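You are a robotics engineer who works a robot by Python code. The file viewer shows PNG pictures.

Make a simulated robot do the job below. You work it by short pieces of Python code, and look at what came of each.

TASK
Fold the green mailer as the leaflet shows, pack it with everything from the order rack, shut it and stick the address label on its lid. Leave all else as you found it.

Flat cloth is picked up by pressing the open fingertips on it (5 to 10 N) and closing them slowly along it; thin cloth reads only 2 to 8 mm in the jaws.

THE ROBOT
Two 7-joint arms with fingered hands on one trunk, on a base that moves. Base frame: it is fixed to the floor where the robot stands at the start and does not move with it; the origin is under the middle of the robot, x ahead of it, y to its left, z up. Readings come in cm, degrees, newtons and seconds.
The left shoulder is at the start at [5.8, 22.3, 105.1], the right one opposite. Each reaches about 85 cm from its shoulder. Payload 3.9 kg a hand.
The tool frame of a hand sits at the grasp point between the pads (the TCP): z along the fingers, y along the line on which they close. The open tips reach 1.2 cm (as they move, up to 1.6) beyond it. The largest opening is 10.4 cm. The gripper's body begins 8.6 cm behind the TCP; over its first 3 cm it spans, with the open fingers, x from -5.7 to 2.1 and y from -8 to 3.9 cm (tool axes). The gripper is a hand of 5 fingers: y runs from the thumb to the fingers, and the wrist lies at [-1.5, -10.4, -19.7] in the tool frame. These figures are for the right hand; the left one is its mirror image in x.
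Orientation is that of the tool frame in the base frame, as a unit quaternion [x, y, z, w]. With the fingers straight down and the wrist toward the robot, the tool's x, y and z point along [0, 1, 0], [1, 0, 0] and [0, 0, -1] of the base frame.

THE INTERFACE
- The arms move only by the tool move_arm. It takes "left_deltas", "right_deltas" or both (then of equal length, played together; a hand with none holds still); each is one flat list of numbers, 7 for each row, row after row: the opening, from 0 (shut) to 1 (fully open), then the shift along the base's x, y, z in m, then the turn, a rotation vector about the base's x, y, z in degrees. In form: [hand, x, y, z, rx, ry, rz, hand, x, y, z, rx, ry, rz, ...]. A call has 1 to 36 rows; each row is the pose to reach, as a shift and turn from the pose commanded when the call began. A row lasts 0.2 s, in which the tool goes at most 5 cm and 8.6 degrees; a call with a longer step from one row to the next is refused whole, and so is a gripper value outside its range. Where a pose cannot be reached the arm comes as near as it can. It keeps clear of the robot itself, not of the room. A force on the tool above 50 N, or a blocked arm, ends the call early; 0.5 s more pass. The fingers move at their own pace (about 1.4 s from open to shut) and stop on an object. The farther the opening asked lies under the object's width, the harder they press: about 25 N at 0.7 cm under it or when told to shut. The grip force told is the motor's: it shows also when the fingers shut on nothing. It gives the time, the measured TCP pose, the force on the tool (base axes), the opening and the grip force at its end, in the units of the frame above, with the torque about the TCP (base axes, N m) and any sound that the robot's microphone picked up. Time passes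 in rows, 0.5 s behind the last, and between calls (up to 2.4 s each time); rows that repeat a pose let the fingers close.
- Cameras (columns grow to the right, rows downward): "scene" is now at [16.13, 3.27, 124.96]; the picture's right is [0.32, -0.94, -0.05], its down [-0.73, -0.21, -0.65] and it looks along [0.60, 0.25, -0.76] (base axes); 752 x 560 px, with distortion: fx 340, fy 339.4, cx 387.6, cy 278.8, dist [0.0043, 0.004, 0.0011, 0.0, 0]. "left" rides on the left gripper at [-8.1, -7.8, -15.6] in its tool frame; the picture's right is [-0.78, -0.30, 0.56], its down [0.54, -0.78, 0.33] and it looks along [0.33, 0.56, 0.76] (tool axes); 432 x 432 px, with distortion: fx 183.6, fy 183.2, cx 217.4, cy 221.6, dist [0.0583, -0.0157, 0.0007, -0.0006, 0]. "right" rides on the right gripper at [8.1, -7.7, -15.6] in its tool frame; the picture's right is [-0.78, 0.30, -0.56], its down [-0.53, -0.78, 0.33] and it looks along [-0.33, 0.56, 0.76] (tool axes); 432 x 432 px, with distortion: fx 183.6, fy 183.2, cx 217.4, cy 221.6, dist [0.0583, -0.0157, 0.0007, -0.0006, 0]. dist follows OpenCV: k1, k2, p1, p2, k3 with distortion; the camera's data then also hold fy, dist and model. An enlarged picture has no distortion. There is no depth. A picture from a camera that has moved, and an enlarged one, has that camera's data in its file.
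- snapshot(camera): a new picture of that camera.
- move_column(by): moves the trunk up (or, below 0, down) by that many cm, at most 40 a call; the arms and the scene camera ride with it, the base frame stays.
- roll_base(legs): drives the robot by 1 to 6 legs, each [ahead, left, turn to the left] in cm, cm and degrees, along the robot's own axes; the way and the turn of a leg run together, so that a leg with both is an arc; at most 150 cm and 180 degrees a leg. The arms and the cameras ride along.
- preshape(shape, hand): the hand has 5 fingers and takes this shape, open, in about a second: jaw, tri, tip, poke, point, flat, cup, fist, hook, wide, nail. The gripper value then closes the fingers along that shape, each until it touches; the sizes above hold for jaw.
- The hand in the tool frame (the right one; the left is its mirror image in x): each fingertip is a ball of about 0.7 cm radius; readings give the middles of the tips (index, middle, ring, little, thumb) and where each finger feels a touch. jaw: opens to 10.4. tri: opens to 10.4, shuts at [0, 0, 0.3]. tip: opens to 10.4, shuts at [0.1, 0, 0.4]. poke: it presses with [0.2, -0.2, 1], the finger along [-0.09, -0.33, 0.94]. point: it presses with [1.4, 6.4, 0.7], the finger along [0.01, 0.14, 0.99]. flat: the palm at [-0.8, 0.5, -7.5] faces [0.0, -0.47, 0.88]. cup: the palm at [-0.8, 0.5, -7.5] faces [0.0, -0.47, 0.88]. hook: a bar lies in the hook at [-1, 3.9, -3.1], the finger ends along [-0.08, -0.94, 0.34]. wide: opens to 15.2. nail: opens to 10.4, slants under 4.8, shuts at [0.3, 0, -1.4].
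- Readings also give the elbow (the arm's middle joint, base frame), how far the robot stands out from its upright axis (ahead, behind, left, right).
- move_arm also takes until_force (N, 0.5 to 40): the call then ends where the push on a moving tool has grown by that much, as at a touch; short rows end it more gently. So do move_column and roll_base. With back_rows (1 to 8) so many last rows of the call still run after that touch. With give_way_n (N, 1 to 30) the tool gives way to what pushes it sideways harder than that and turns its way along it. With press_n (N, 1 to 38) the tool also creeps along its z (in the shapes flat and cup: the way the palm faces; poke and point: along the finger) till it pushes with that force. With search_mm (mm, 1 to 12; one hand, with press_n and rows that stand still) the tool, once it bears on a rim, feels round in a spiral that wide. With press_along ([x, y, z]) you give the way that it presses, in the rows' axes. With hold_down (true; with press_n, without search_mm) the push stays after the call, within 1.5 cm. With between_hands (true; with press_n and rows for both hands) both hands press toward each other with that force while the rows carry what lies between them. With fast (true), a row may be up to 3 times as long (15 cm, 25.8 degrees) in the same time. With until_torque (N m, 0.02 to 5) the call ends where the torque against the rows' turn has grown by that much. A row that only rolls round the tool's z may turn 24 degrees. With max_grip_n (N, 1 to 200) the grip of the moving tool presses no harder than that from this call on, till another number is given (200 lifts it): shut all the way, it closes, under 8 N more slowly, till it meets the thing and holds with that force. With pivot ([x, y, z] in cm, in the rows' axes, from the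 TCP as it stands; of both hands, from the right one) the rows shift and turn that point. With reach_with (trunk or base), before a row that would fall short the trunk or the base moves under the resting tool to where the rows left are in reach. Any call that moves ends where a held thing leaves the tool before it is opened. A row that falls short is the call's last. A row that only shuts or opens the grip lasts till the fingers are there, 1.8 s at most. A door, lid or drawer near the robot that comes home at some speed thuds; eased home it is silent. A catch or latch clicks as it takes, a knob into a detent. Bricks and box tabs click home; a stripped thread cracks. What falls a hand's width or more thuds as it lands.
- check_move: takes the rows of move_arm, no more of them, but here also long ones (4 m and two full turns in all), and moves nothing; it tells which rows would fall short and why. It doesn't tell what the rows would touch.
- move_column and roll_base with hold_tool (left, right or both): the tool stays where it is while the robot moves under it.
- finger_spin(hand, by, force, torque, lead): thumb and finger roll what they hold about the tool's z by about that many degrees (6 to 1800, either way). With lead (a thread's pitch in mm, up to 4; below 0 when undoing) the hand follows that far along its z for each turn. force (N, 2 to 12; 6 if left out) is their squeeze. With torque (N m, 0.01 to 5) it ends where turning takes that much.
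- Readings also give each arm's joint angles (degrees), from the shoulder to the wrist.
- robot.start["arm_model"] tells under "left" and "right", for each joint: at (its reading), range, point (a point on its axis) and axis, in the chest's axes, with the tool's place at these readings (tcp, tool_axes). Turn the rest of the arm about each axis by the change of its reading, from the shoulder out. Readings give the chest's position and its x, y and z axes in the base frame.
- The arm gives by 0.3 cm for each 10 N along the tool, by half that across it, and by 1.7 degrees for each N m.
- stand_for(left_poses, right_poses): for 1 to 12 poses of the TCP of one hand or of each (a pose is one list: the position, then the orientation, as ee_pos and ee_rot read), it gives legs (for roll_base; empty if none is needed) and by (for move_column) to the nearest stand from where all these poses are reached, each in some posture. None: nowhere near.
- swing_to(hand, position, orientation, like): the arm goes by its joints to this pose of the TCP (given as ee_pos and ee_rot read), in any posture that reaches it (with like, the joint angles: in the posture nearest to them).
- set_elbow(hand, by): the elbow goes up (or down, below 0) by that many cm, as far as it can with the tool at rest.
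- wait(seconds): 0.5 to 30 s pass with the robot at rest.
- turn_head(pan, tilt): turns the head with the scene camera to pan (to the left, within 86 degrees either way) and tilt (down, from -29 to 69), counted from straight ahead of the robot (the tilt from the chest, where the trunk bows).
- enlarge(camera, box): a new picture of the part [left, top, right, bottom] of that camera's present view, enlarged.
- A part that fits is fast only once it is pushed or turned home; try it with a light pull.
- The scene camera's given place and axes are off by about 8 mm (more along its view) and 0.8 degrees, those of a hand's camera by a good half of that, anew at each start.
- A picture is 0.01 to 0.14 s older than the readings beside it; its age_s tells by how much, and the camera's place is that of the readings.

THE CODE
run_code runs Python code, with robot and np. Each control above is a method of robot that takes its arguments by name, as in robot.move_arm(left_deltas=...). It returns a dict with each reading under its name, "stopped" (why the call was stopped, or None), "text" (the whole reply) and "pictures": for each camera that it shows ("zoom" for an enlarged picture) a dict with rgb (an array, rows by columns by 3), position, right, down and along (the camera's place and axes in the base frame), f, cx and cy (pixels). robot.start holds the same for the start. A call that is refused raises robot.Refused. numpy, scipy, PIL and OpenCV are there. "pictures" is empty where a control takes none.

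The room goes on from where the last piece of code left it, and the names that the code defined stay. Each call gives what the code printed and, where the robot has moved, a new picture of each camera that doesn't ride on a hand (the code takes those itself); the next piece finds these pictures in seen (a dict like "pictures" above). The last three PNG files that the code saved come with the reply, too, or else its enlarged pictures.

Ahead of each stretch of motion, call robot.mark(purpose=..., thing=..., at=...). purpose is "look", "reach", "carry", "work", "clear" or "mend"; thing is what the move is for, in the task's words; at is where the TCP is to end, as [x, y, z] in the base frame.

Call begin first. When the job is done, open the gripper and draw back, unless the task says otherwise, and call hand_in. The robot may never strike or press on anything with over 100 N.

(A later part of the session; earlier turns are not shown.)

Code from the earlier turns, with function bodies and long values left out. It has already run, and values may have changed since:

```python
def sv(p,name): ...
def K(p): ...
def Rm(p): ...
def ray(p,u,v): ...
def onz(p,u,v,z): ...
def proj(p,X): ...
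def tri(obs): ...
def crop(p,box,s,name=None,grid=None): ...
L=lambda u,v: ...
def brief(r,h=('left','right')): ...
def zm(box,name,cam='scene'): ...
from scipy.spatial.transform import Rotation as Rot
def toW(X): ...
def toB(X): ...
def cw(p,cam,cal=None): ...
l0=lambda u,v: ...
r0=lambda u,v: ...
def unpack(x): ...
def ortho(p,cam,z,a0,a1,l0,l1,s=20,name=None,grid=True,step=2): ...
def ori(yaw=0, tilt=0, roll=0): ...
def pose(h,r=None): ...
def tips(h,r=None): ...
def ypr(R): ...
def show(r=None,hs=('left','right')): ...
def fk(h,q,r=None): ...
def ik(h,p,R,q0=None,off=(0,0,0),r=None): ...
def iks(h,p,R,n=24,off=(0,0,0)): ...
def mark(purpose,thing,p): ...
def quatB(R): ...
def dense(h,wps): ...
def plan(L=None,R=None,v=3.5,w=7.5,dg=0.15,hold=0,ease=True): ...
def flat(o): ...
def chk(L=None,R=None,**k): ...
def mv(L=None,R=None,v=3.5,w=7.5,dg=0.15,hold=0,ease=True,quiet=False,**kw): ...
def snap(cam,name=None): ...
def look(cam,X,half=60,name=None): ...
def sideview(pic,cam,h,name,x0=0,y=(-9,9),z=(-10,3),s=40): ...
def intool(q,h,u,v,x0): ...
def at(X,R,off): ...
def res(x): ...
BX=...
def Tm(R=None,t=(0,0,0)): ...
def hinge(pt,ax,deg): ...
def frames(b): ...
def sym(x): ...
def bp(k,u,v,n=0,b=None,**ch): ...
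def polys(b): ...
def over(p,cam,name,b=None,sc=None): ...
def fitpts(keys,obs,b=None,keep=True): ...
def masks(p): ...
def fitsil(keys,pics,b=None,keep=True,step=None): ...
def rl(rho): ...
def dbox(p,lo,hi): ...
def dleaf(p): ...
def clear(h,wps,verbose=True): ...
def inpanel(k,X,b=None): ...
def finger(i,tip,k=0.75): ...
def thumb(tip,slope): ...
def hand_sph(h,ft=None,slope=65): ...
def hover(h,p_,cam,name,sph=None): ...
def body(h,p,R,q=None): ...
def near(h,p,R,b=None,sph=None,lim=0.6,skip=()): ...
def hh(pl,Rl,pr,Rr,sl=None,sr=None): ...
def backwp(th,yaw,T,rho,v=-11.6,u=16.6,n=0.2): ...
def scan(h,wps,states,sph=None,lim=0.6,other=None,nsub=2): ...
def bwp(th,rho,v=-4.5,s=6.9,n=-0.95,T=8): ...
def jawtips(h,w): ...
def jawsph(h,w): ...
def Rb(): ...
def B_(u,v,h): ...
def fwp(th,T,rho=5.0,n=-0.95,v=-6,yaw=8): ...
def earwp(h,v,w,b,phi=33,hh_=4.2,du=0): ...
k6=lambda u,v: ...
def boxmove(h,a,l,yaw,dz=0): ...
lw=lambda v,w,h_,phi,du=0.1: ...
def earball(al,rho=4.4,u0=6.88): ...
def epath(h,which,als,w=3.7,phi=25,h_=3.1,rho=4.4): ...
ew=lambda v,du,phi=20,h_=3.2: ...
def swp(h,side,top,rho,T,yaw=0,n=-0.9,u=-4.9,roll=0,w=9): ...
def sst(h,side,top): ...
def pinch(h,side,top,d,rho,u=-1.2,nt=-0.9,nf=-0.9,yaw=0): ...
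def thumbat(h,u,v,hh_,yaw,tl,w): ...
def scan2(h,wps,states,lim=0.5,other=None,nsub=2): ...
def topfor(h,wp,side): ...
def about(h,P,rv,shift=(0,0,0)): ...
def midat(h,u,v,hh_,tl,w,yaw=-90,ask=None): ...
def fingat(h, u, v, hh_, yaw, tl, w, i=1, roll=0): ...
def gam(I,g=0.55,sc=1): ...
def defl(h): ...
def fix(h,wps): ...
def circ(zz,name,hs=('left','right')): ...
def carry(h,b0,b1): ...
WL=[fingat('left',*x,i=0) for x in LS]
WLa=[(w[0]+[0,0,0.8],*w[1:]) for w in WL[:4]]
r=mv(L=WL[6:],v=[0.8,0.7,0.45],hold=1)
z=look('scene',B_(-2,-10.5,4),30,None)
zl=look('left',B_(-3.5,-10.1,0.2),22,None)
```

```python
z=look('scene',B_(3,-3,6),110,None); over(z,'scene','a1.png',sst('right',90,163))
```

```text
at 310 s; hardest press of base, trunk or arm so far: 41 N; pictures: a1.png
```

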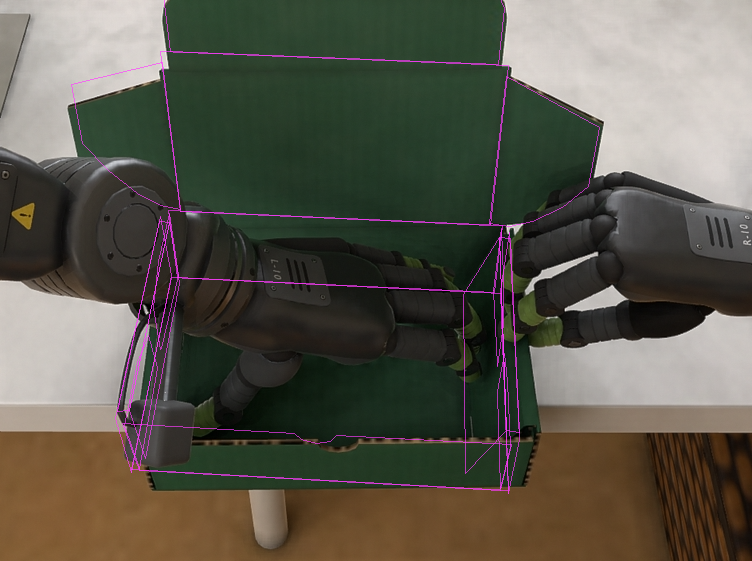

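```python
BX.update(sst('right',90,163))
obs=[(z,'scene','OL',(-6.85,11),(152,489)),(z,'scene','OR',(-6.85,-11),(523,486)),(z,'scene','OR',(-6.85,-17.4),(537,433)),(z,'scene','lid',(26.25,-9.78),(503,68)),(z,'scene','lid',(26.25,9.78),(168,71)),
(z,'scene','F',(-13.15,1.15),(320,442)),(z,'scene','F',(-13.15,-1.15),(361,441)),(z,'scene','WL',(23.5,15.28),(69,107)),(z,'scene','WR',(23.5,-15.28),(602,125))]
fitpts(['a','l','yaw','F','B'],obs); over(z,'scene','a1.png')
print([inpanel('base',x).round(2) for x in tips('left')],[inpanel('base',x).round(2) for x in tips('right')])
```

```text
{'a': 37.05, 'l': 0.5, 'yaw': 0.08, 'F': 85.02, 'B': 86.38} res [-3.  0.  6. -0.  4. -1.  9. -0. -8. -1. -3. -0. -1.  0. -1.  0.  2. -0.]
[array([-0.78, -7.66,  2.48]), array([ 0.82, -7.65,  2.46]), array([ 2.43, -7.4 ,  2.89]), array([ 4.13, -6.33,  5.  ]), array([-3.53,  8.39,  1.5 ])] [array([-0.84, -9.87,  7.  ]), array([  0.8 , -10.21,   6.97]), array([  2.58, -10.43,   7.39]), array([  3.87, -11.23,   8.42]), array([ -0.29, -11.45,   5.8 ])]
at 310 s; hardest press of base, trunk or arm so far: 41 N; pictures: a1.png
```

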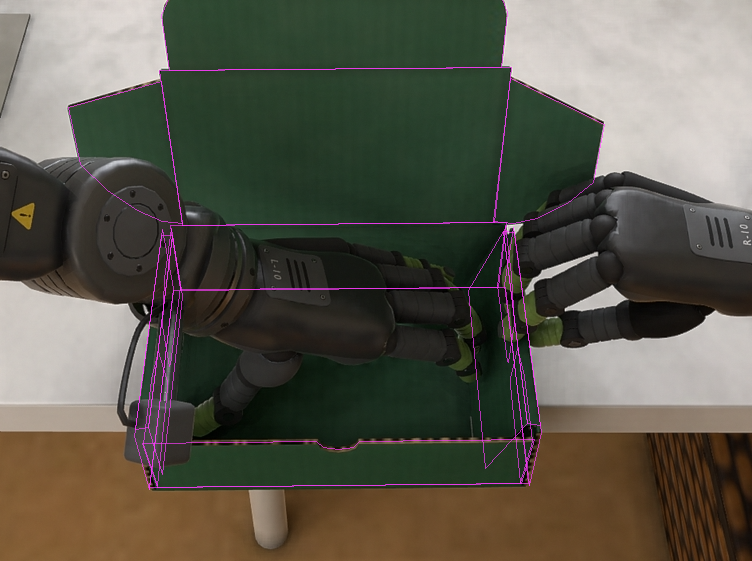

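```python
p,R=pose('left')
mark('work','green mailer: roll the right inner wall down',p)
r=mv(L=[(p+Rb().apply([0.5,0.5,0.7]),R)],v=0.5,ease=False,quiet=True)
p,R=pose('right')
r=mv(R=[(p,R)],hold=3,ease=False,press_n=3,press_along=[0,0,-1],hold_down=True); show(r,['left'])
print([inpanel('base',x).round(2) for x in tips('left')],[inpanel('base',x).round(2) for x in tips('right')])
p,R=pose('left'); t=inpanel('base',tips('left')[0]); d=Rb().apply([0,-9.3-t[1],0.5])
r=mv(L=[(p+d,R)],v=0.3,ease=False,hold=1,until_force=12); show(r,['right'])
print([inpanel('base',x).round(2) for x in tips('left')],[inpanel('base',x).round(2) for x in tips('right')])
z=look('scene',B_(-2,-10.5,4),30,None); circ(z,'a1.png'); zl=look('left',B_(-3.5,-10.1,0.2),22,None); gam(zl['rgb'],0.55,1.5).save('a2.png')
```

```text
t=312.0 stopped=None
 right: p [ 36.93 -10.48  80.36] ytr [86.06 44.72  0.01] F [ 1.05 -5.22  1.9 ] w 0.5 g 0.2 q [45.8, 38.8, -68.3, 64.9, -25.0, 60.2, 68.5] el [ 11.02 -41.9   99.67]
   left_mean force : [-3.65, 5.05, 0.46]
   left_touch : [[-1.02, 9.09, -1.05], None, None, None, None]
   right_mean force : [2.13, -6.23, 5.45]
   right_still pressing with : 3
   right_touch : [[0.77, 0.29, 0.58], [-1.09, 0.52, 0.86], None, None, [0.03, -0.74, 0.72]]
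   right joints allow a turn about the tool's z of : [270.0, -360.0]
   hardest press of base, trunk or arm so far : 41 N
t=312.0 stopped=None
 left: p [35.67  0.94 74.59] ytr [-79.17   2.5    0.1 ] F [-1.55  4.95  0.8 ] w 15.2 g 0.0 q [85.1, 20.7, -127.9, 81.7, -49.0, 14.4, 126.7] el [ 22.78  31.87 113.67]
   left_mean force : [-3.65, 5.05, 0.46]
   left_touch : [[-1.02, 9.09, -1.05], None, None, None, None]
   right_mean force : [2.13, -6.23, 5.45]
   right_still pressing with : 3
   right_touch : [[0.77, 0.29, 0.58], [-1.09, 0.52, 0.86], None, None, [0.03, -0.74, 0.72]]
   right joints allow a turn about the tool's z of : [270.0, -360.0]
   hardest press of base, trunk or arm so far : 41 N
[array([-0.34, -7.85,  2.88]), array([ 1.19, -7.42,  2.52]), array([ 2.8 , -7.2 ,  2.95]), array([ 4.52, -6.22,  5.08]), array([-2.97,  8.7 ,  2.04])] [array([ -0.76, -10.13,   7.02]), array([  0.99, -10.06,   6.97]), array([  2.75, -10.5 ,   7.31]), array([  4.05, -11.3 ,   8.35]), array([ -0.17, -11.55,   5.72])]
t=314.0 stopped=None
 left: p [35.75 -0.21 75.16] ytr [-78.81   2.61   0.06] F [-0.74 15.35  0.7 ] w 15.19 g 0.1 q [86.4, 18.8, -129.1, 81.8, -48.5, 13.4, 128.6] el [ 23.48  30.77 114.64]
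   left_touch : [[-0.91, 8.44, -0.71], [0.67, 8.95, -1.33], None, None, None]
   right_still pressing with : 3
   right_touch : [[0.59, 0.41, 0.7], [-1.07, 0.52, 0.76], None, None, [0.0, -0.65, 0.71]]
   left joints allow a turn about the tool's z of : [100.0, -10.0]
   hardest press of base, trunk or arm so far : 41 N
t=314.0 stopped=None
 right: p [ 36.92 -10.91  80.42] ytr [85.89 44.47  0.11] F [  1.42 -13.78   3.3 ] w 0.23 g 0.1 q [45.9, 39.2, -68.3, 64.9, -25.1, 60.3, 68.6] el [ 10.68 -42.    99.97]
   left_touch : [[-0.91, 8.44, -0.71], [0.67, 8.95, -1.33], None, None, None]
   right_still pressing with : 3
   right_touch : [[0.59, 0.41, 0.7], [-1.07, 0.52, 0.76], None, None, [0.0, -0.65, 0.71]]
   left joints allow a turn about the tool's z of : [100.0, -10.0]
   hardest press of base, trunk or arm so far : 41 N
[array([-0.36, -8.43,  2.97]), array([ 1.36, -8.49,  3.15]), array([ 2.93, -8.32,  3.53]), array([ 4.65, -7.32,  5.66]), array([-2.93,  7.54,  2.6 ])] [array([ -0.68, -10.46,   7.05]), array([  0.98, -10.5 ,   7.02]), array([  2.75, -10.94,   7.37]), array([  4.05, -11.73,   8.4 ]), array([ -0.18, -11.84,   5.68])]
at 314 s; hardest press of base, trunk or arm so far: 41 N; pictures: scene, a1.png, a2.png
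```

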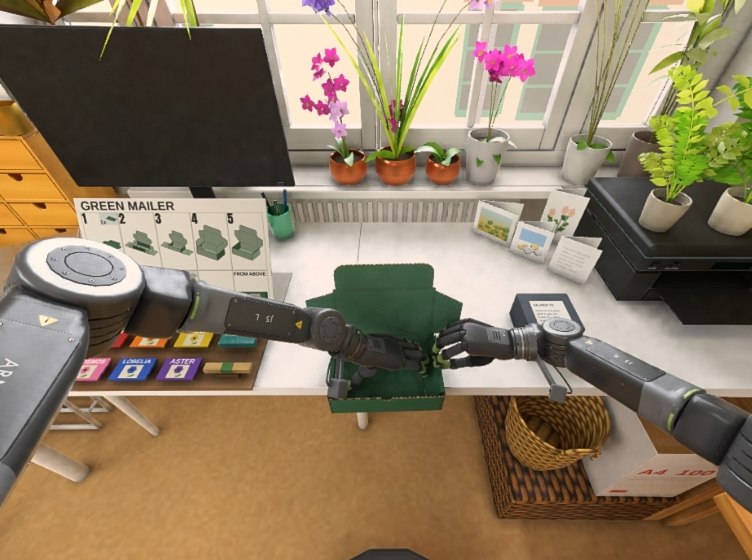

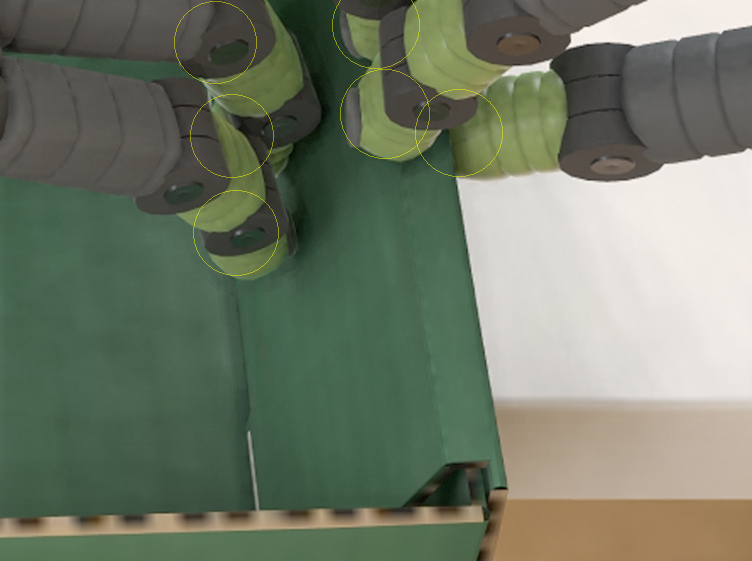

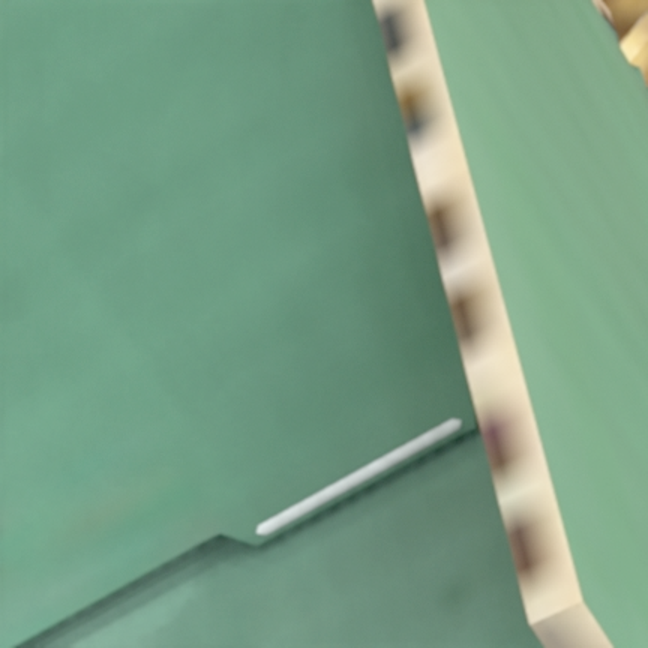

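```python
p,R=pose('right')
r=mv(R=[(p+R.apply([0,0.47,0]),R,1.3/15.2)],v=0.25,dg=0.03,hold=2,ease=False); show(r,['left'])
print([inpanel('base',x).round(2) for x in tips('left')],[inpanel('base',x).round(2) for x in tips('right')])
z=look('scene',B_(-2,-10.5,4),30,None); circ(z,'a1.png'); zl=look('left',B_(-3.5,-10.1,0.2),22,None); gam(zl['rgb'],0.55,1.5).save('a2.png')
```

```text
t=315.3 stopped=None
 right: p [ 36.83 -10.73  80.8 ] ytr [85.83 44.2  -0.09] F [  1.46 -14.     2.9 ] w 1.47 g 0.0 q [46.1, 39.6, -68.5, 66.0, -25.3, 59.5, 69.2] el [ 10.73 -42.17 100.09]
   left_mean force : [-5.37, 14.14, -0.99]
   left_touch : [[-1.11, 8.88, -0.96], None, None, None, None]
   right_mean force : [5.51, -14.2, 2.73]
   right_touch : [None, None, None, None, [0.01, -1.13, 0.6]]
   right joints allow a turn about the tool's z of : [270.0, -360.0]
   hardest press of base, trunk or arm so far : 41 N
t=315.3 stopped=None
 left: p [35.6  -0.13 74.95] ytr [-78.94   2.    -0.02] F [-1.17 15.69 -1.1 ] w 15.14 g 0.1 q [86.6, 18.5, -129.5, 81.6, -48.4, 13.4, 129.0] el [ 23.51  30.82 114.1 ]
   left_mean force : [-5.37, 14.14, -0.99]
   left_touch : [[-1.11, 8.88, -0.96], None, None, None, None]
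   right_mean force : [5.51, -14.2, 2.73]
   right_touch : [None, None, None, None, [0.01, -1.13, 0.6]]
   right joints allow a turn about the tool's z of : [270.0, -360.0]
   hardest press of base, trunk or arm so far : 41 N
[array([-0.46, -8.82,  3.04]), array([ 1.21, -8.47,  2.85]), array([ 2.77, -8.26,  3.23]), array([ 4.5 , -7.29,  5.36]), array([-3.06,  7.62,  2.48])] [array([-0.76, -9.94,  7.7 ]), array([  0.94, -10.09,   7.66]), array([  2.72, -10.42,   8.02]), array([  4.01, -11.21,   9.15]), array([ -0.23, -12.19,   5.96])]
at 316 s; hardest press of base, trunk or arm so far: 41 N; pictures: scene, a1.png, a2.png
```

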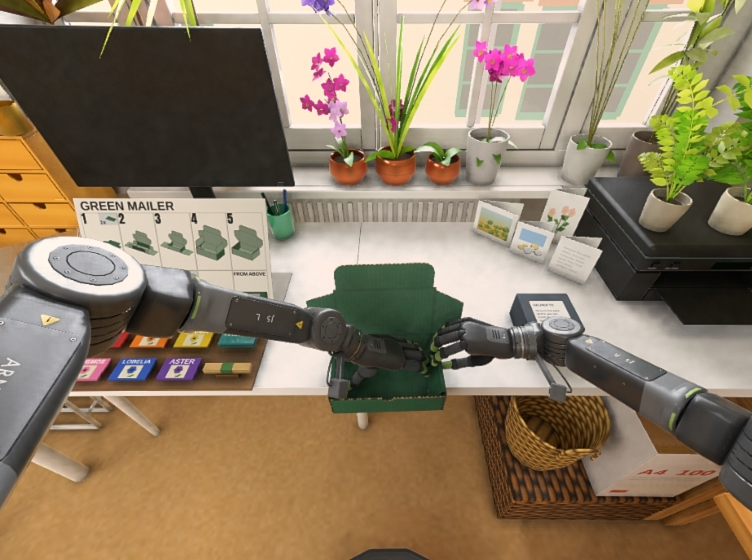

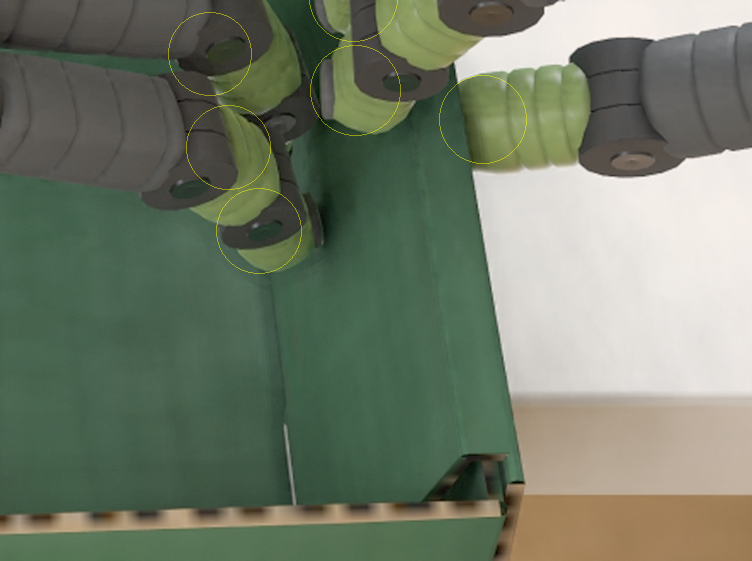

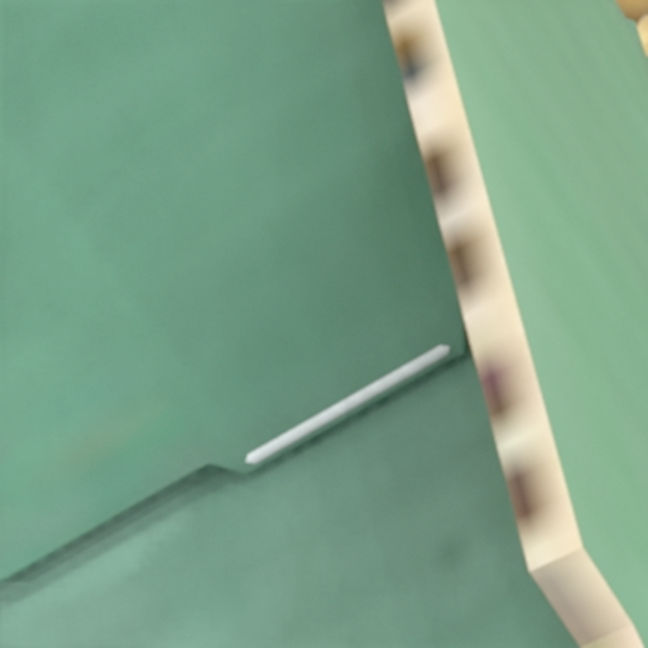

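```python
z=look('scene',B_(3,-3,6),110,None); over(z,'scene','a1.png')
```

```text
at 316 s; hardest press of base, trunk or arm so far: 41 N; pictures: a1.png
```

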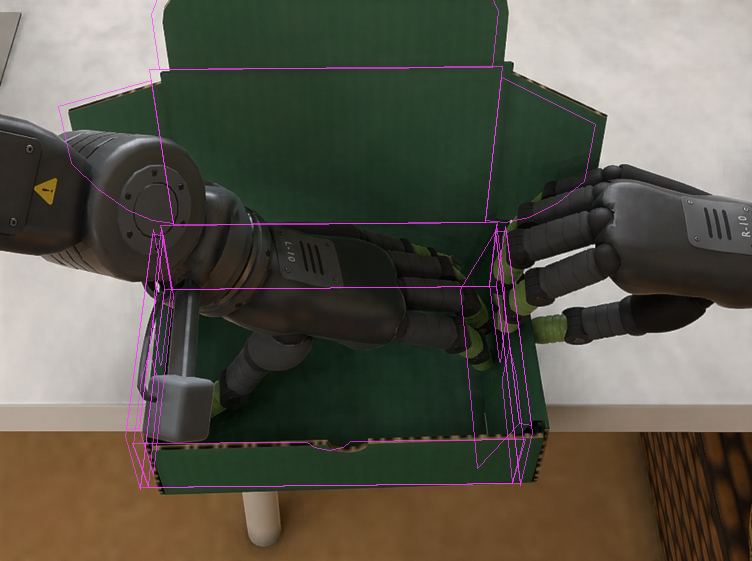

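```python
obs=[(z,'scene','OL',(-6.85,11),(163,493)),(z,'scene','OR',(-6.85,-11),(531,480)),(z,'scene','OR',(-6.85,-17.4),(545,428)),(z,'scene','lid',(26.25,-9.78),(505,63)),(z,'scene','lid',(26.25,9.78),(169,72)),
(z,'scene','F',(-13.15,1.15),(327,441)),(z,'scene','F',(-13.15,-1.15),(368,440)),(z,'scene','WL',(23.5,15.28),(69,111)),(z,'scene','WR',(23.5,-15.28),(605,118))]
fitpts(['a','l','yaw','F','B'],obs)
print([inpanel('base',x).round(2) for x in tips('left')],[inpanel('base',x).round(2) for x in tips('right')])
BX.update(OR=90,SR=88,IR=75)
dl=np.array([0,0.22,0]); dr=np.array([0,-0.3,0])
WL=[fingat('left',0.0,-7.0,2.8,-79,1,15.2,i=0),fingat('left',0.6,-6.9,1.5,-79,0,15.2,i=0),fingat('left',0.7,-7.2,1.05,-79,-0.5,15.2,i=0)]
WL=[(w[0]+dl,*w[1:]) for w in WL]
pr_,Rr=pose('right'); tr=inpanel('base',tips('right')[4])
WRt=[thumbat('right',0,11.9,5.9,-87,44,1.4),thumbat('right',0,11.9,5.4,-88,43,2.0),thumbat('right',0,11.8,5.3,-88,43,2.0)]
WRt=[(w[0]+dr,*w[1:]) for w in WRt]
scan2('left',WL+[fingat('left',0.7,-9.4,1.2,-79,-0.5,15.2,i=0)],[BX]*3+[dict(BX,SR=68,IR=112)],other=WRt[-1][:2],nsub=1)
scan2('right',WRt,[BX]*3,nsub=1); chk(L=WL+[fingat('left',0.7,-10.4,1.2,-79,-0.5,15.2,i=0)])
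```

```text
{'a': 37.1, 'l': -0.28, 'yaw': 1.42, 'F': 85.17, 'B': 86.24} res [-7.  0.  5.  0.  4. -1.  8. -0. -9. -0. -2.  0.  0. -0. -1. -1.  1.  0.]
[array([-0.7 , -8.02,  3.04]), array([ 0.98, -7.71,  2.85]), array([ 2.55, -7.55,  3.23]), array([ 4.29, -6.62,  5.36]), array([-2.91,  8.47,  2.48])] [array([-1.02, -9.14,  7.7 ]), array([ 0.68, -9.33,  7.66]), array([ 2.45, -9.7 ,  8.02]), array([  3.71, -10.52,   9.15]), array([ -0.54, -11.4 ,   5.96])]
1.0 [36.1  1.2 75.1] [-78.   1.   0.] w15.2 [  88   20 -131   82  -48   14  130]  (7.7, 'palm', 'table') (2.8, 'middle1', 'middletip') | thumbtip/IL:-0.3out thumbtip/FL:0.1in thumb/IL:0.1out
2.0 [36.6  1.3 73.9] [-78.  -0.   0.] w15.2 [  86   19 -130   79  -48   15  129]  (6.5, 'palm', 'table') (3.5, 'middle1', 'middletip') | thumbtip/IL:-0.4out thumbtip/FL:0.0in thumb/IL:0.0out thumb/FL:0.4in
3.0 [36.8  1.  73.5] [-78.  -0.   0.] w15.2 [  85   18 -130   78  -48   15  129]  (6.1, 'palm', 'table') (3.4, 'middle1', 'middletip') | thumbtip/IL:-0.1out indextip/base:0.3in middletip/base:0.3in thumbtip/FL:0.3in thumb/IL:0.3out thumbtip/base:0.5in
4.0 [36.8 -1.4 73.7] [-78.  -0.   0.] w15.2 [  86   14 -131   76  -48   15  131]  (6.3, 'palm', 'table') (1.3, 'middle1', 'middletip') | indextip/IR:0.1out index/IR:0.2out middle/IR:0.3out indextip/BR:0.4in middletip/IR:0.4out middletip/base:0.5in
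1.0 [ 37.4 -11.7  80.8] [88. 44.  0.] w1.4 [ 48  38 -69  61 -26  65  69]  (1.7, 'wrist', 'label')  | thumbtip/OR:0.3out little/WR:0.5in indextip/SR:0.5out middletip/SR:0.5out
2.0 [ 37.4 -11.4  80.5] [89. 43.  0.] w2.0 [ 49  37 -70  60 -27  65  69]  (1.6, 'wrist', 'label')  | thumbtip/OR:0.3out little/WR:0.5in palm/WR:0.5in
3.0 [ 37.4 -11.3  80.4] [89. 43.  0.] w2.0 [ 49  37 -70  60 -27  65  69]  (1.5, 'wrist', 'label')  | thumbtip/OR:0.2out little/WR:0.4in palm/WR:0.5in
2 rows: every row is in reach
left fingertips at the last pose, as now bent (base frame): [[47.1, 34.1, 75.4], [48.7, 35.0, 75.2], [50.1, 35.7, 75.6], [51.5, 37.1, 77.7], [39.6, 49.1, 75.4]]
at 316 s; hardest press of base, trunk or arm so far: 41 N; pictures: scene
```

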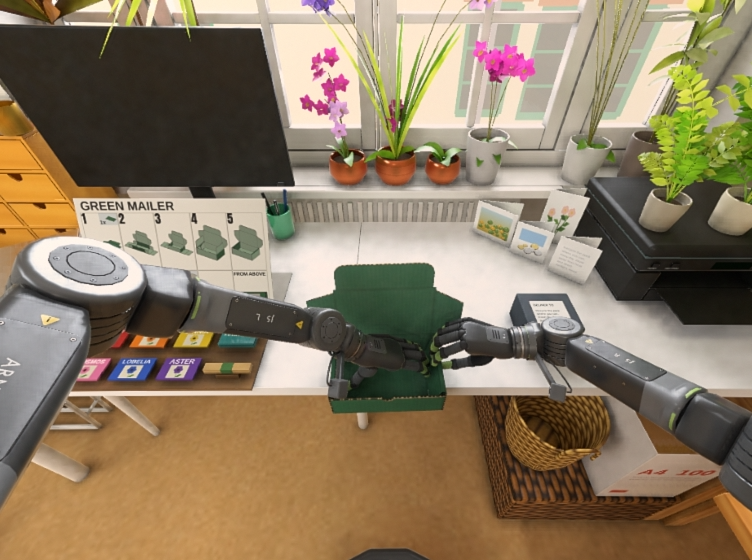

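```python
WL=[fingat('left',-0.3,-7.4,3.0,-79,1.5,15.2,i=0),fingat('left',0.4,-7.15,2.2,-79,0.5,15.2,i=0),fingat('left',0.6,-7.0,1.3,-79,0,15.2,i=0)]
WL=[(w[0]+dl,*w[1:]) for w in WL]
pr_,Rr=pose('right'); Tb=tips('right')[4]; Q=Rot.from_rotvec(Rb().apply([-2,0,0]),degrees=True)
wr=(Tb+Q.apply(pr_-Tb)+Rr.apply([0,0.27,0])+[0,0,-0.55],Q*Rr,2.0/15.2); print(ypr(wr[1]))
mark('mend','green mailer: push the right inner wall lower down',WL[-1][0])
r=mv(L=WL,R=[(pr_,Rr),wr,wr],v=0.6,ease=False)
print([inpanel('base',x).round(2) for x in tips('left')],[inpanel('base',x).round(2) for x in tips('right')])
z=look('scene',B_(-2,-10.5,4),30,None); circ(z,'a1.png'); zl=look('left',B_(-1,-9,0.8),35,None); gam(zl['rgb'],0.55,1.5).save('a2.png')
```

```text
[86.01 42.2  -0.35]
t=317.2 stopped=None
 left: p [36.81  0.7  74.14] ytr [-78.     1.33   0.13] F [-1.51  6.5   3.6 ] w 15.14 g 0.0 q [84.6, 18.9, -128.0, 78.4, -47.8, 15.5, 126.9] el [ 22.99  31.13 113.12]
 right: p [ 37.   -10.24  80.55] ytr [85.96 42.76 -0.61] F [ 2.06 -8.86  4.4 ] w 2.18 g 0.0 q [46.7, 39.4, -69.3, 66.9, -26.5, 57.5, 70.1] el [ 11.43 -42.03 100.17]
   left_touch : [[-0.79, 9.42, -1.41], None, None, None, None]
   right_touch : [None, None, None, None, [0.08, -1.16, 0.62]]
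   left joints allow a turn about the tool's z of : [80.0, -10.0]
   right joints allow a turn about the tool's z of : [260.0, -360.0]
   hardest press of base, trunk or arm so far : 41 N
[array([ 0.87, -7.61,  2.47]), array([ 2.34, -6.89,  1.94]), array([ 3.9 , -6.7 ,  2.33]), array([ 5.63, -5.77,  4.47]), array([-1.82,  9.23,  1.77])] [array([-0.8 , -8.41,  7.69]), array([ 0.88, -8.59,  7.78]), array([ 2.6 , -8.97,  7.96]), array([ 3.8 , -9.78,  9.12]), array([ -0.45, -10.99,   5.6 ])]
at 318 s; hardest press of base, trunk or arm so far: 41 N; pictures: scene, a1.png, a2.png
```

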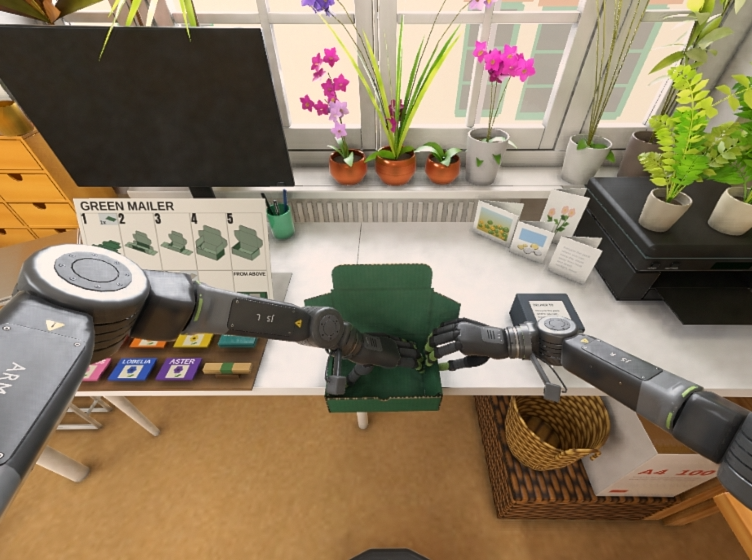

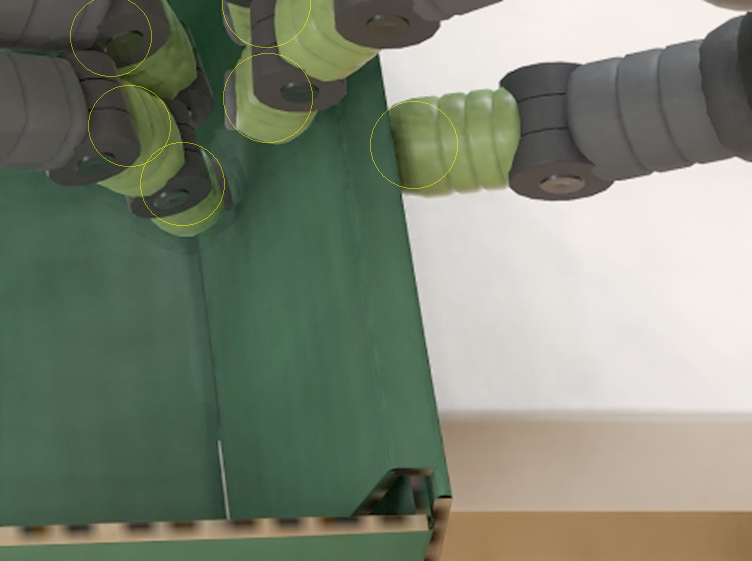

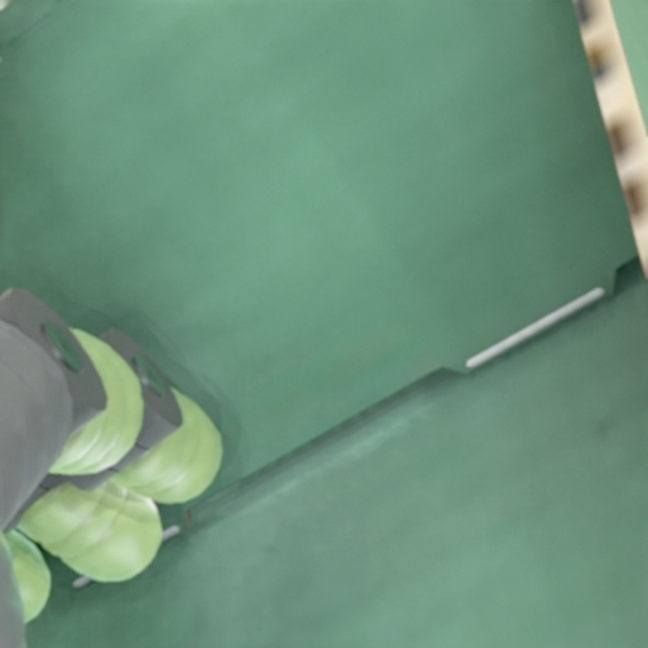

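```python
p,R=pose('left'); d=Rb().apply([-0.2,-3.0,0.9])
mark('work','green mailer: push the right inner wall to its slots',p+d)
r=mv(L=[(p+d,R)],v=0.3,ease=False,hold=1,until_force=22); show(r,['right'])
print([inpanel('base',x).round(2) for x in tips('left')],[inpanel('base',x).round(2) for x in tips('right')])
z=look('scene',B_(-2,-10.5,4),30,None); circ(z,'a1.png'); zl=look('left',B_(-1,-9.5,0.8),35,None); gam(zl['rgb'],0.55,1.5).save('a2.png')
```

```text
t=320.5 stopped=None
 left: p [36.86 -1.66 74.46] ytr [-76.8   -0.08   0.14] F [ 2.81 16.07 -3.3 ] w 15.18 g 0.1 q [87.6, 13.1, -132.6, 77.4, -46.5, 13.0, 132.8] el [ 24.12  28.06 114.77]
   left_touch : [[-1.0, 8.78, -1.13], [1.02, 7.63, -6.67], None, None, None]
   right_touch : [None, None, [-2.57, 1.7, 0.87], None, [-0.06, -1.56, 0.72]]
   left joints allow a turn about the tool's z of : [70.0, -10.0]
   heard : click, click
   hardest press of base, trunk or arm so far : 41 N
t=320.5 stopped=None
 right: p [ 36.97 -10.48  80.59] ytr [86.01 42.3  -0.45] F [ -3.76 -15.05   5.  ] w 1.96 g 0.2 q [46.8, 39.9, -69.6, 67.5, -26.8, 57.4, 70.4] el [ 11.12 -42.25 100.64]
   left_touch : [[-1.0, 8.78, -1.13], [1.02, 7.63, -6.67], None, None, None]
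   right_touch : [None, None, [-2.57, 1.7, 0.87], None, [-0.06, -1.56, 0.72]]
   left joints allow a turn about the tool's z of : [70.0, -10.0]
   heard : click, click
   hardest press of base, trunk or arm so far : 41 N
[array([ 0.8 , -9.5 ,  2.17]), array([ 2.49, -9.29,  2.13]), array([ 4.07, -9.02,  2.44]), array([ 5.79, -8.1 ,  4.6 ]), array([-1.99,  6.8 ,  2.29])] [array([-0.84, -8.65,  7.72]), array([ 0.84, -8.82,  7.8 ]), array([ 2.45, -9.1 ,  8.14]), array([ 3.77, -9.99,  9.15]), array([ -0.51, -11.32,   5.36])]
at 320 s; hardest press of base, trunk or arm so far: 41 N; pictures: scene, a1.png, a2.png
```

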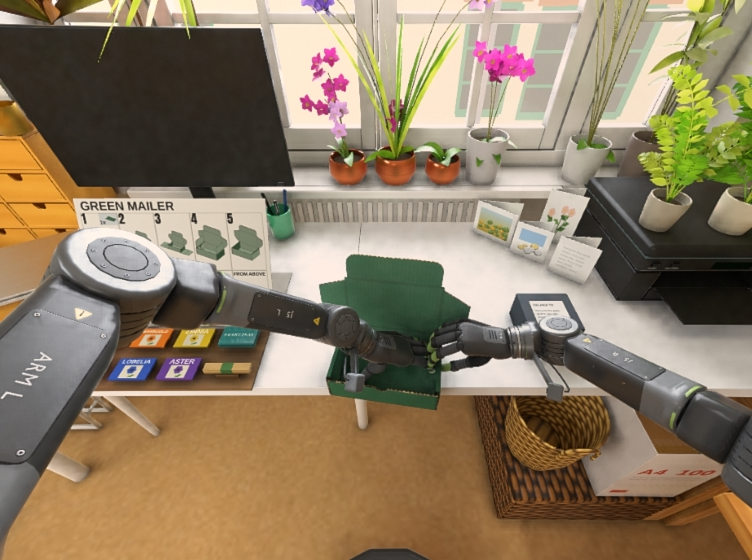

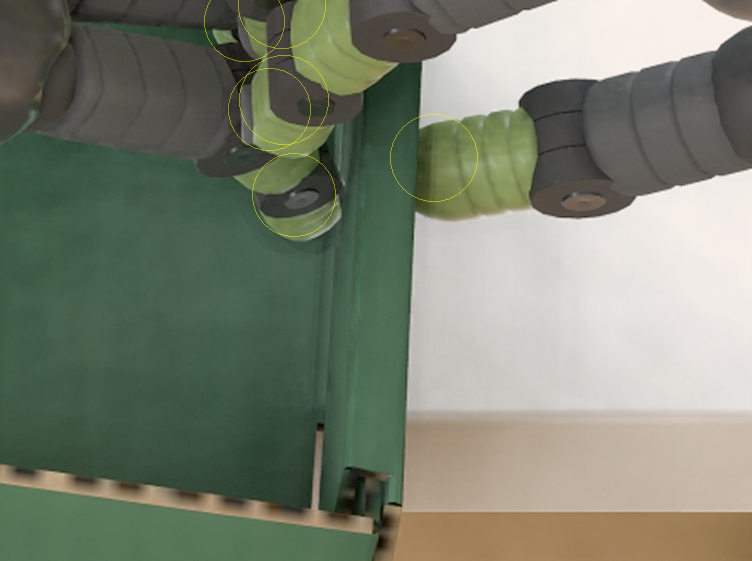

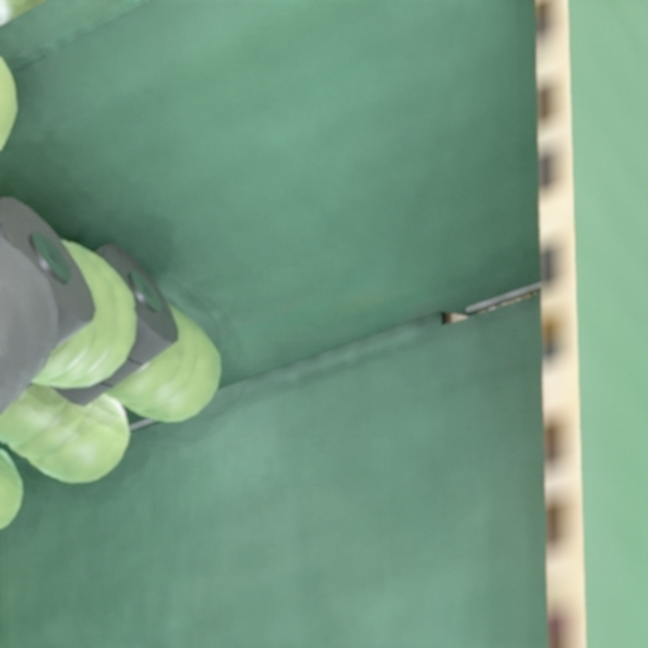

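```python
BX.update(OR=90,SR=88,IR=92,FR=90,BR=90)
z=look('scene',B_(3,-3,6),110,None); over(z,'scene','a1.png',dict(BX,yaw=-6,a=38.4,l=0.3))
```

```text
at 320 s; hardest press of base, trunk or arm so far: 41 N; pictures: a1.png
```

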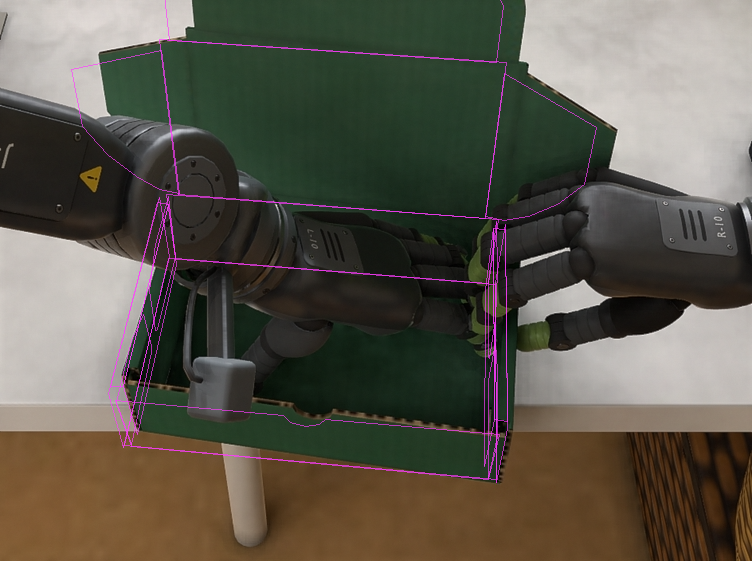

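```python
obs=[(z,'scene','OL',(-6.85,11),(141,432)),(z,'scene','OR',(-6.85,-11),(498,482)),(z,'scene','OR',(-6.85,-17.4),(509,430)),(z,'scene','lid',(26.25,-9.78),(520,65)),(z,'scene','lid',(26.25,9.78),(194,30)),
(z,'scene','F',(-13.15,1.15),(289,403)),(z,'scene','F',(-13.15,-1.15),(330,410)),(z,'scene','WL',(23.5,15.28),(99,55)),(z,'scene','WR',(23.5,-15.28),(615,132))]
o=fitpts(['a','l','yaw','F','B','roll','z'],obs,keep=False); BX.update(a=o['a'],l=o['l'],yaw=o['yaw'],F=o['F'],B=o['B'])
print([inpanel('base',x).round(2) for x in tips('left')],[inpanel('base',x).round(2) for x in tips('right')])
pl_,Rl=pose('left'); pr_,Rr=pose('right')
WL=[(pl_+Rb().apply([-0.5,1.6,0.3]),Rl,14/15.2),fingat('left',1.5,-4.5,2.6,-52,3,8),fingat('left',2.8,-1.2,2.4,-20,8,3),fingat('left',3.2,0.3,2.2,0,12,1.5)]
WR=[(pr_+Rb().apply([-0.2,-1.0,0.7]),Rr,2.6/15.2),(pr_+[-2.5,-3,4.5],ori(80,35),3/15.2),(np.array([33,-17,89]),ori(68,22),3/15.2),(np.array([33,-19,91]),ori(60,15),3/15.2)]
scan2('left',WL+[fingat('left',4.8,0.3,2.2,0,12,1.5)],[BX]*5,other=WR[1][:2],lim=0.8); scan2('right',WR,[BX]*4,lim=0.8); chk(L=WL,R=WR)
```

```text
{'a': 39.37, 'l': -0.49, 'yaw': -9.66, 'F': 86.17, 'B': 85.05, 'roll': -0.61, 'z': 72.74} res [-4. -3.  1.  1. -0.  0.  2. -0. -7. -0.  1.  1.  1. -0.  3.  1. -6. -0.]
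[array([ 0.33, -9.34,  2.17]), array([ 1.95, -8.81,  2.13]), array([ 3.45, -8.25,  2.44]), array([ 4.97, -7.01,  4.6 ]), array([-5.53,  6.11,  2.29])] [array([-1.43, -8.82,  7.72]), array([ 0.25, -8.67,  7.8 ]), array([ 1.88, -8.63,  8.14]), array([ 3.35, -9.25,  9.15]), array([ -0.6 , -11.38,   5.36])]
0.5 [36.7 -0.8 74.6]  w14.6   (7.2, 'palm', 'table') (6.4, 'index1', 'middletip') | thumbtip/F:0.5in thumb/F:0.6in
1.0 [36.6  0.  74.8] [-77.  -0.   0.] w14.0 [  88   16 -132   80  -47   13  132]  (7.4, 'palm', 'table') (7.0, 'index1', 'middletip') | thumbtip/F:0.4in thumb/F:0.5in
1.5 [36.8 -0.8 75.6]  w11.0   (8.3, 'palm', 'table') (6.9, 'index0', 'middletip') | thumb/F:0.5in thumbtip/F:0.5in
2.0 [36.9 -1.5 76.5] [-62.   3.   0.] w8.0 [  97    9 -145   88  -20   -6  128]  (9.2, 'palm', 'table') (6.2, 'palm', 'middle2') | thumb/F:0.7in
2.5 [38.1 -1.8 76.4]  w5.5   (9.2, 'palm', 'table') (6.7, 'palm', 'middle2') | 
3.0 [39.4 -2.  76.3] [-30.   8.   0.] w3.0 [  95    5 -144   92   11  -35  125]  (9.1, 'palm', 'table') (7.5, 'palm', 'middle2') | 
3.5 [40.1 -1.8 76.2]  w2.2   (9.0, 'palm', 'table') (5.8, 'cam', 'index1') | 
4.0 [40.9 -1.6 76. ] [-10.  12.  -0.] w1.5 [  92    1 -141   91   22  -54  130]  (9.0, 'palm', 'table') (3.7, 'cam', 'index1') | 
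4.5 [41.7 -1.7 76. ]  w1.5   (9.0, 'palm', 'table') (2.9, 'cam', 'index1') | middle/B:0.4in middle/lid:0.4in
5.0 [42.5 -1.8 76. ] [-10.  12.   0.] w1.5 [  91    1 -141   87   23  -51  129]  (9.0, 'palm', 'table') (2.2, 'cam', 'index1') | middle/B:-0.4in middle/lid:-0.4in index/B:0.0in ring/B:0.1in index/lid:0.1in ring/lid:0.1in
0.5 [ 36.8 -11.   80.9]  w2.3   (3.2, 'wrist', 'label')  | thumbtip/OR:0.0out thumbtip/SR:0.4in thumbtip/FR:0.7out thumb/OR:0.7out
1.0 [ 36.6 -11.4  81.3] [86. 42. -0.] w2.6 [ 47  42 -69  69 -27  57  71]  (3.5, 'wrist', 'label')  | thumbtip/OR:0.6out
1.5 [ 35.5 -12.5  83.2]  w2.8   (7.3, 'wrist', 'label')  | 
2.0 [ 34.5 -13.5  85.1] [80. 35.  0.] w3.0 [ 51  54 -73  89 -32  42  84]  (11.0, 'wrist', 'label')  | 
2.5 [ 33.7 -15.2  87. ]  w3.0   (15.3, 'cuff', 'label')  | 
3.0 [ 33. -17.  89.] [68. 22. -0.] w3.0 [ 68  66 -88 108 -55  26 119]  (18.0, 'cuff', 'label')  | 
3.5 [ 33. -18.  90.]  w3.0   (19.2, 'cuff', 'label')  | 
4.0 [ 33. -19.  91.] [60. 15.  0.] w3.0 [ 79  69 -96 114 -78  27 150]  (20.2, 'palm', 'label')  | 
12 rows: every row is in reach
left fingertips at the last pose, as now bent (base frame): [[54.8, 43.7, 79.6], [54.7, 45.4, 79.6], [54.5, 47.0, 79.9], [53.3, 48.8, 81.8], [38.6, 42.5, 76.1]]
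right fingertips at the last pose, as now bent (base frame): [[43.7, 27.9, 90.9], [45.3, 27.5, 90.9], [46.9, 27.1, 91.3], [48.3, 26.6, 92.5], [43.5, 24.4, 89.9]]
at 320 s; hardest press of base, trunk or arm so far: 41 N; pictures: scene
```

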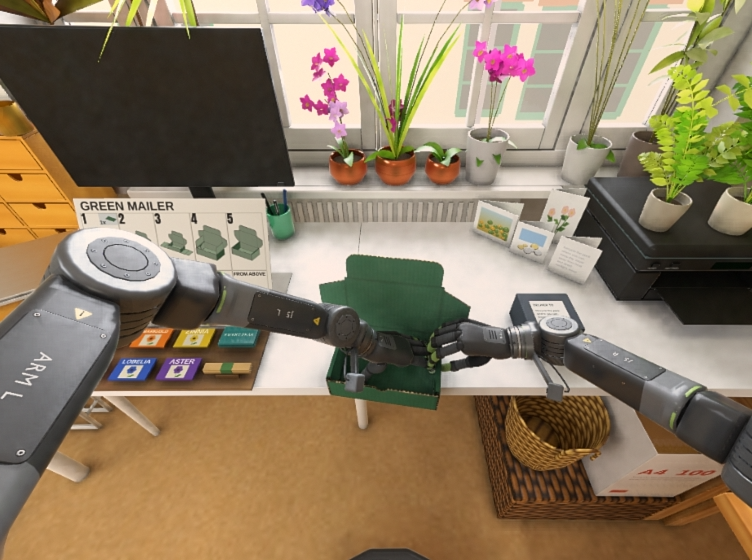

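```python
fitpts(['a','l','yaw','F','B'],obs)
WL=[(pl_+Rb().apply([0.2,1.3,0.3]),Rl,13/15.2),fingat('left',1.8,-4.8,2.6,-52,3,7),fingat('left',3.0,-2.4,2.4,-20,10,3),fingat('left',3.8,-1.4,2.2,2,15,1.5)]
WR=[(pr_+Rb().apply([-0.2,-1.0,0.7]),Rr,2.6/15.2),(pr_+[-2.5,-3.5,5],ori(76,36),3/15.2),(np.array([32,-19,89]),ori(62,30),3/15.2),(np.array([31,-22,91]),ori(50,28),3/15.2)]
e=WL[-1]; push=(e[0]+[5.9,0.3,0],Rot.from_euler('z',7,degrees=True)*e[1],e[2])
for i in range(4): print(hh(WL[i][0],WL[i][1],WR[i][0],WR[i][1],jawsph('left',WL[i][2]*15.2),jawsph('right',3)))
scan2('left',WL,[BX]*4,lim=0.8,nsub=1); clear('right',WR); chk(L=WL+[push],R=WR)
mark('carry','green mailer: push it fully onto the table',push[0])
r=mv(L=WL+[push],R=WR,v=[1.2,2.5,2.5,2,0.9])
BX.update(a=43.5,yaw=0,l=0)
z=look('scene',B_(3,0,6),110,None); over(z,'scene','a1.png'); pr=snap('right'); over(pr,'right','a2.png')
```

```text
{'a': 38.89, 'l': -0.38, 'yaw': -9.31, 'F': 86.02, 'B': 86.37} res [ -9.  -3.   2.   1.   3.   0.   6.  -0. -11.  -2.   1.   1.   1.  -0.  -3.  -1.  -1.   1.]
(2.6, 'index1', 'middletip')
(6.1, 'palm', 'middle2')
(10.1, 'cam', 'index2')
(7.2, 'cam', 'index2')
1.0 [37.3 -0.4 74.8] [-77.  -0.   0.] w13.0 [  87   16 -131   78  -47   15  131]  (7.4, 'palm', 'table')  | 
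2.0 [36.9 -2.2 76.5] [-61.   3.   0.] w7.0 [  97    8 -145   87  -17   -7  126]  (9.3, 'palm', 'table')  | 
3.0 [38.9 -3.1 76.2] [-29.  10.   0.] w3.0 [  95    3 -145   93    8  -39  129]  (9.1, 'palm', 'table')  | 
4.0 [40.7 -3.3 76. ] [-7. 15.  0.] w1.5 [  90   -2 -141   89   22  -59  133]  (8.9, 'palm', 'table')  | middle/B:0.7in middle/lid:0.7in
   right [ 36.6 -11.4  81.3] q [ 47.  42. -69.  69. -27.  57.  71.] e 0.0 (3.5, 'wrist', 'label')
   right [ 34.5 -14.   85.6] q [ 49.  56. -72.  92. -30.  38.  83.] e 0.0 (11.9, 'wrist', 'label')
   right [ 32. -19.  89.] q [ 54.  72. -79. 111. -36.  20.  98.] e 0.0 (17.2, 'palm', 'label')
   right [ 31. -22.  91.] q [ 69.  80. -96. 120. -50.   7. 119.] e 0.0 (19.2, 'palm', 'label')
14 rows: every row is in reach
left fingertips at the last pose, as now bent (base frame): [[60.4, 45.2, 79.9], [60.0, 46.9, 79.9], [59.6, 48.4, 80.2], [58.0, 49.9, 82.1], [44.8, 41.5, 75.6]]
right fingertips at the last pose, as now bent (base frame): [[42.9, 24.4, 91.3], [44.5, 23.7, 91.3], [45.9, 23.0, 91.7], [47.1, 22.0, 92.8], [42.2, 21.3, 89.6]]
t=325.5 stopped=None
 left: p [46.29 -3.82 76.37] ytr [-1.46 15.29  0.27] F [-0.11 -0.38 -0.4 ] w 1.59 g 0.1 q [74.3, 5.4, -115.0, 75.0, 17.9, -61.7, 106.6] el [ 22.68  23.18 107.6 ]
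 right: p [ 30.6  -20.99  90.79] ytr [50.15 28.62  0.58] F [ 0.28 -0.81  0.2 ] w 3.13 g 0.0 q [66.1, 79.8, -93.4, 121.0, -47.9, 5.8, 116.4] el [ -1.11 -54.55 115.26]
   left joints allow a turn about the tool's z of : [130.0, -70.0]
   right joints allow a turn about the tool's z of : [0.0, -270.0]
   hardest press of base, trunk or arm so far : 41 N
at 325 s; hardest press of base, trunk or arm so far: 41 N; pictures: scene, a1.png, a2.png
```

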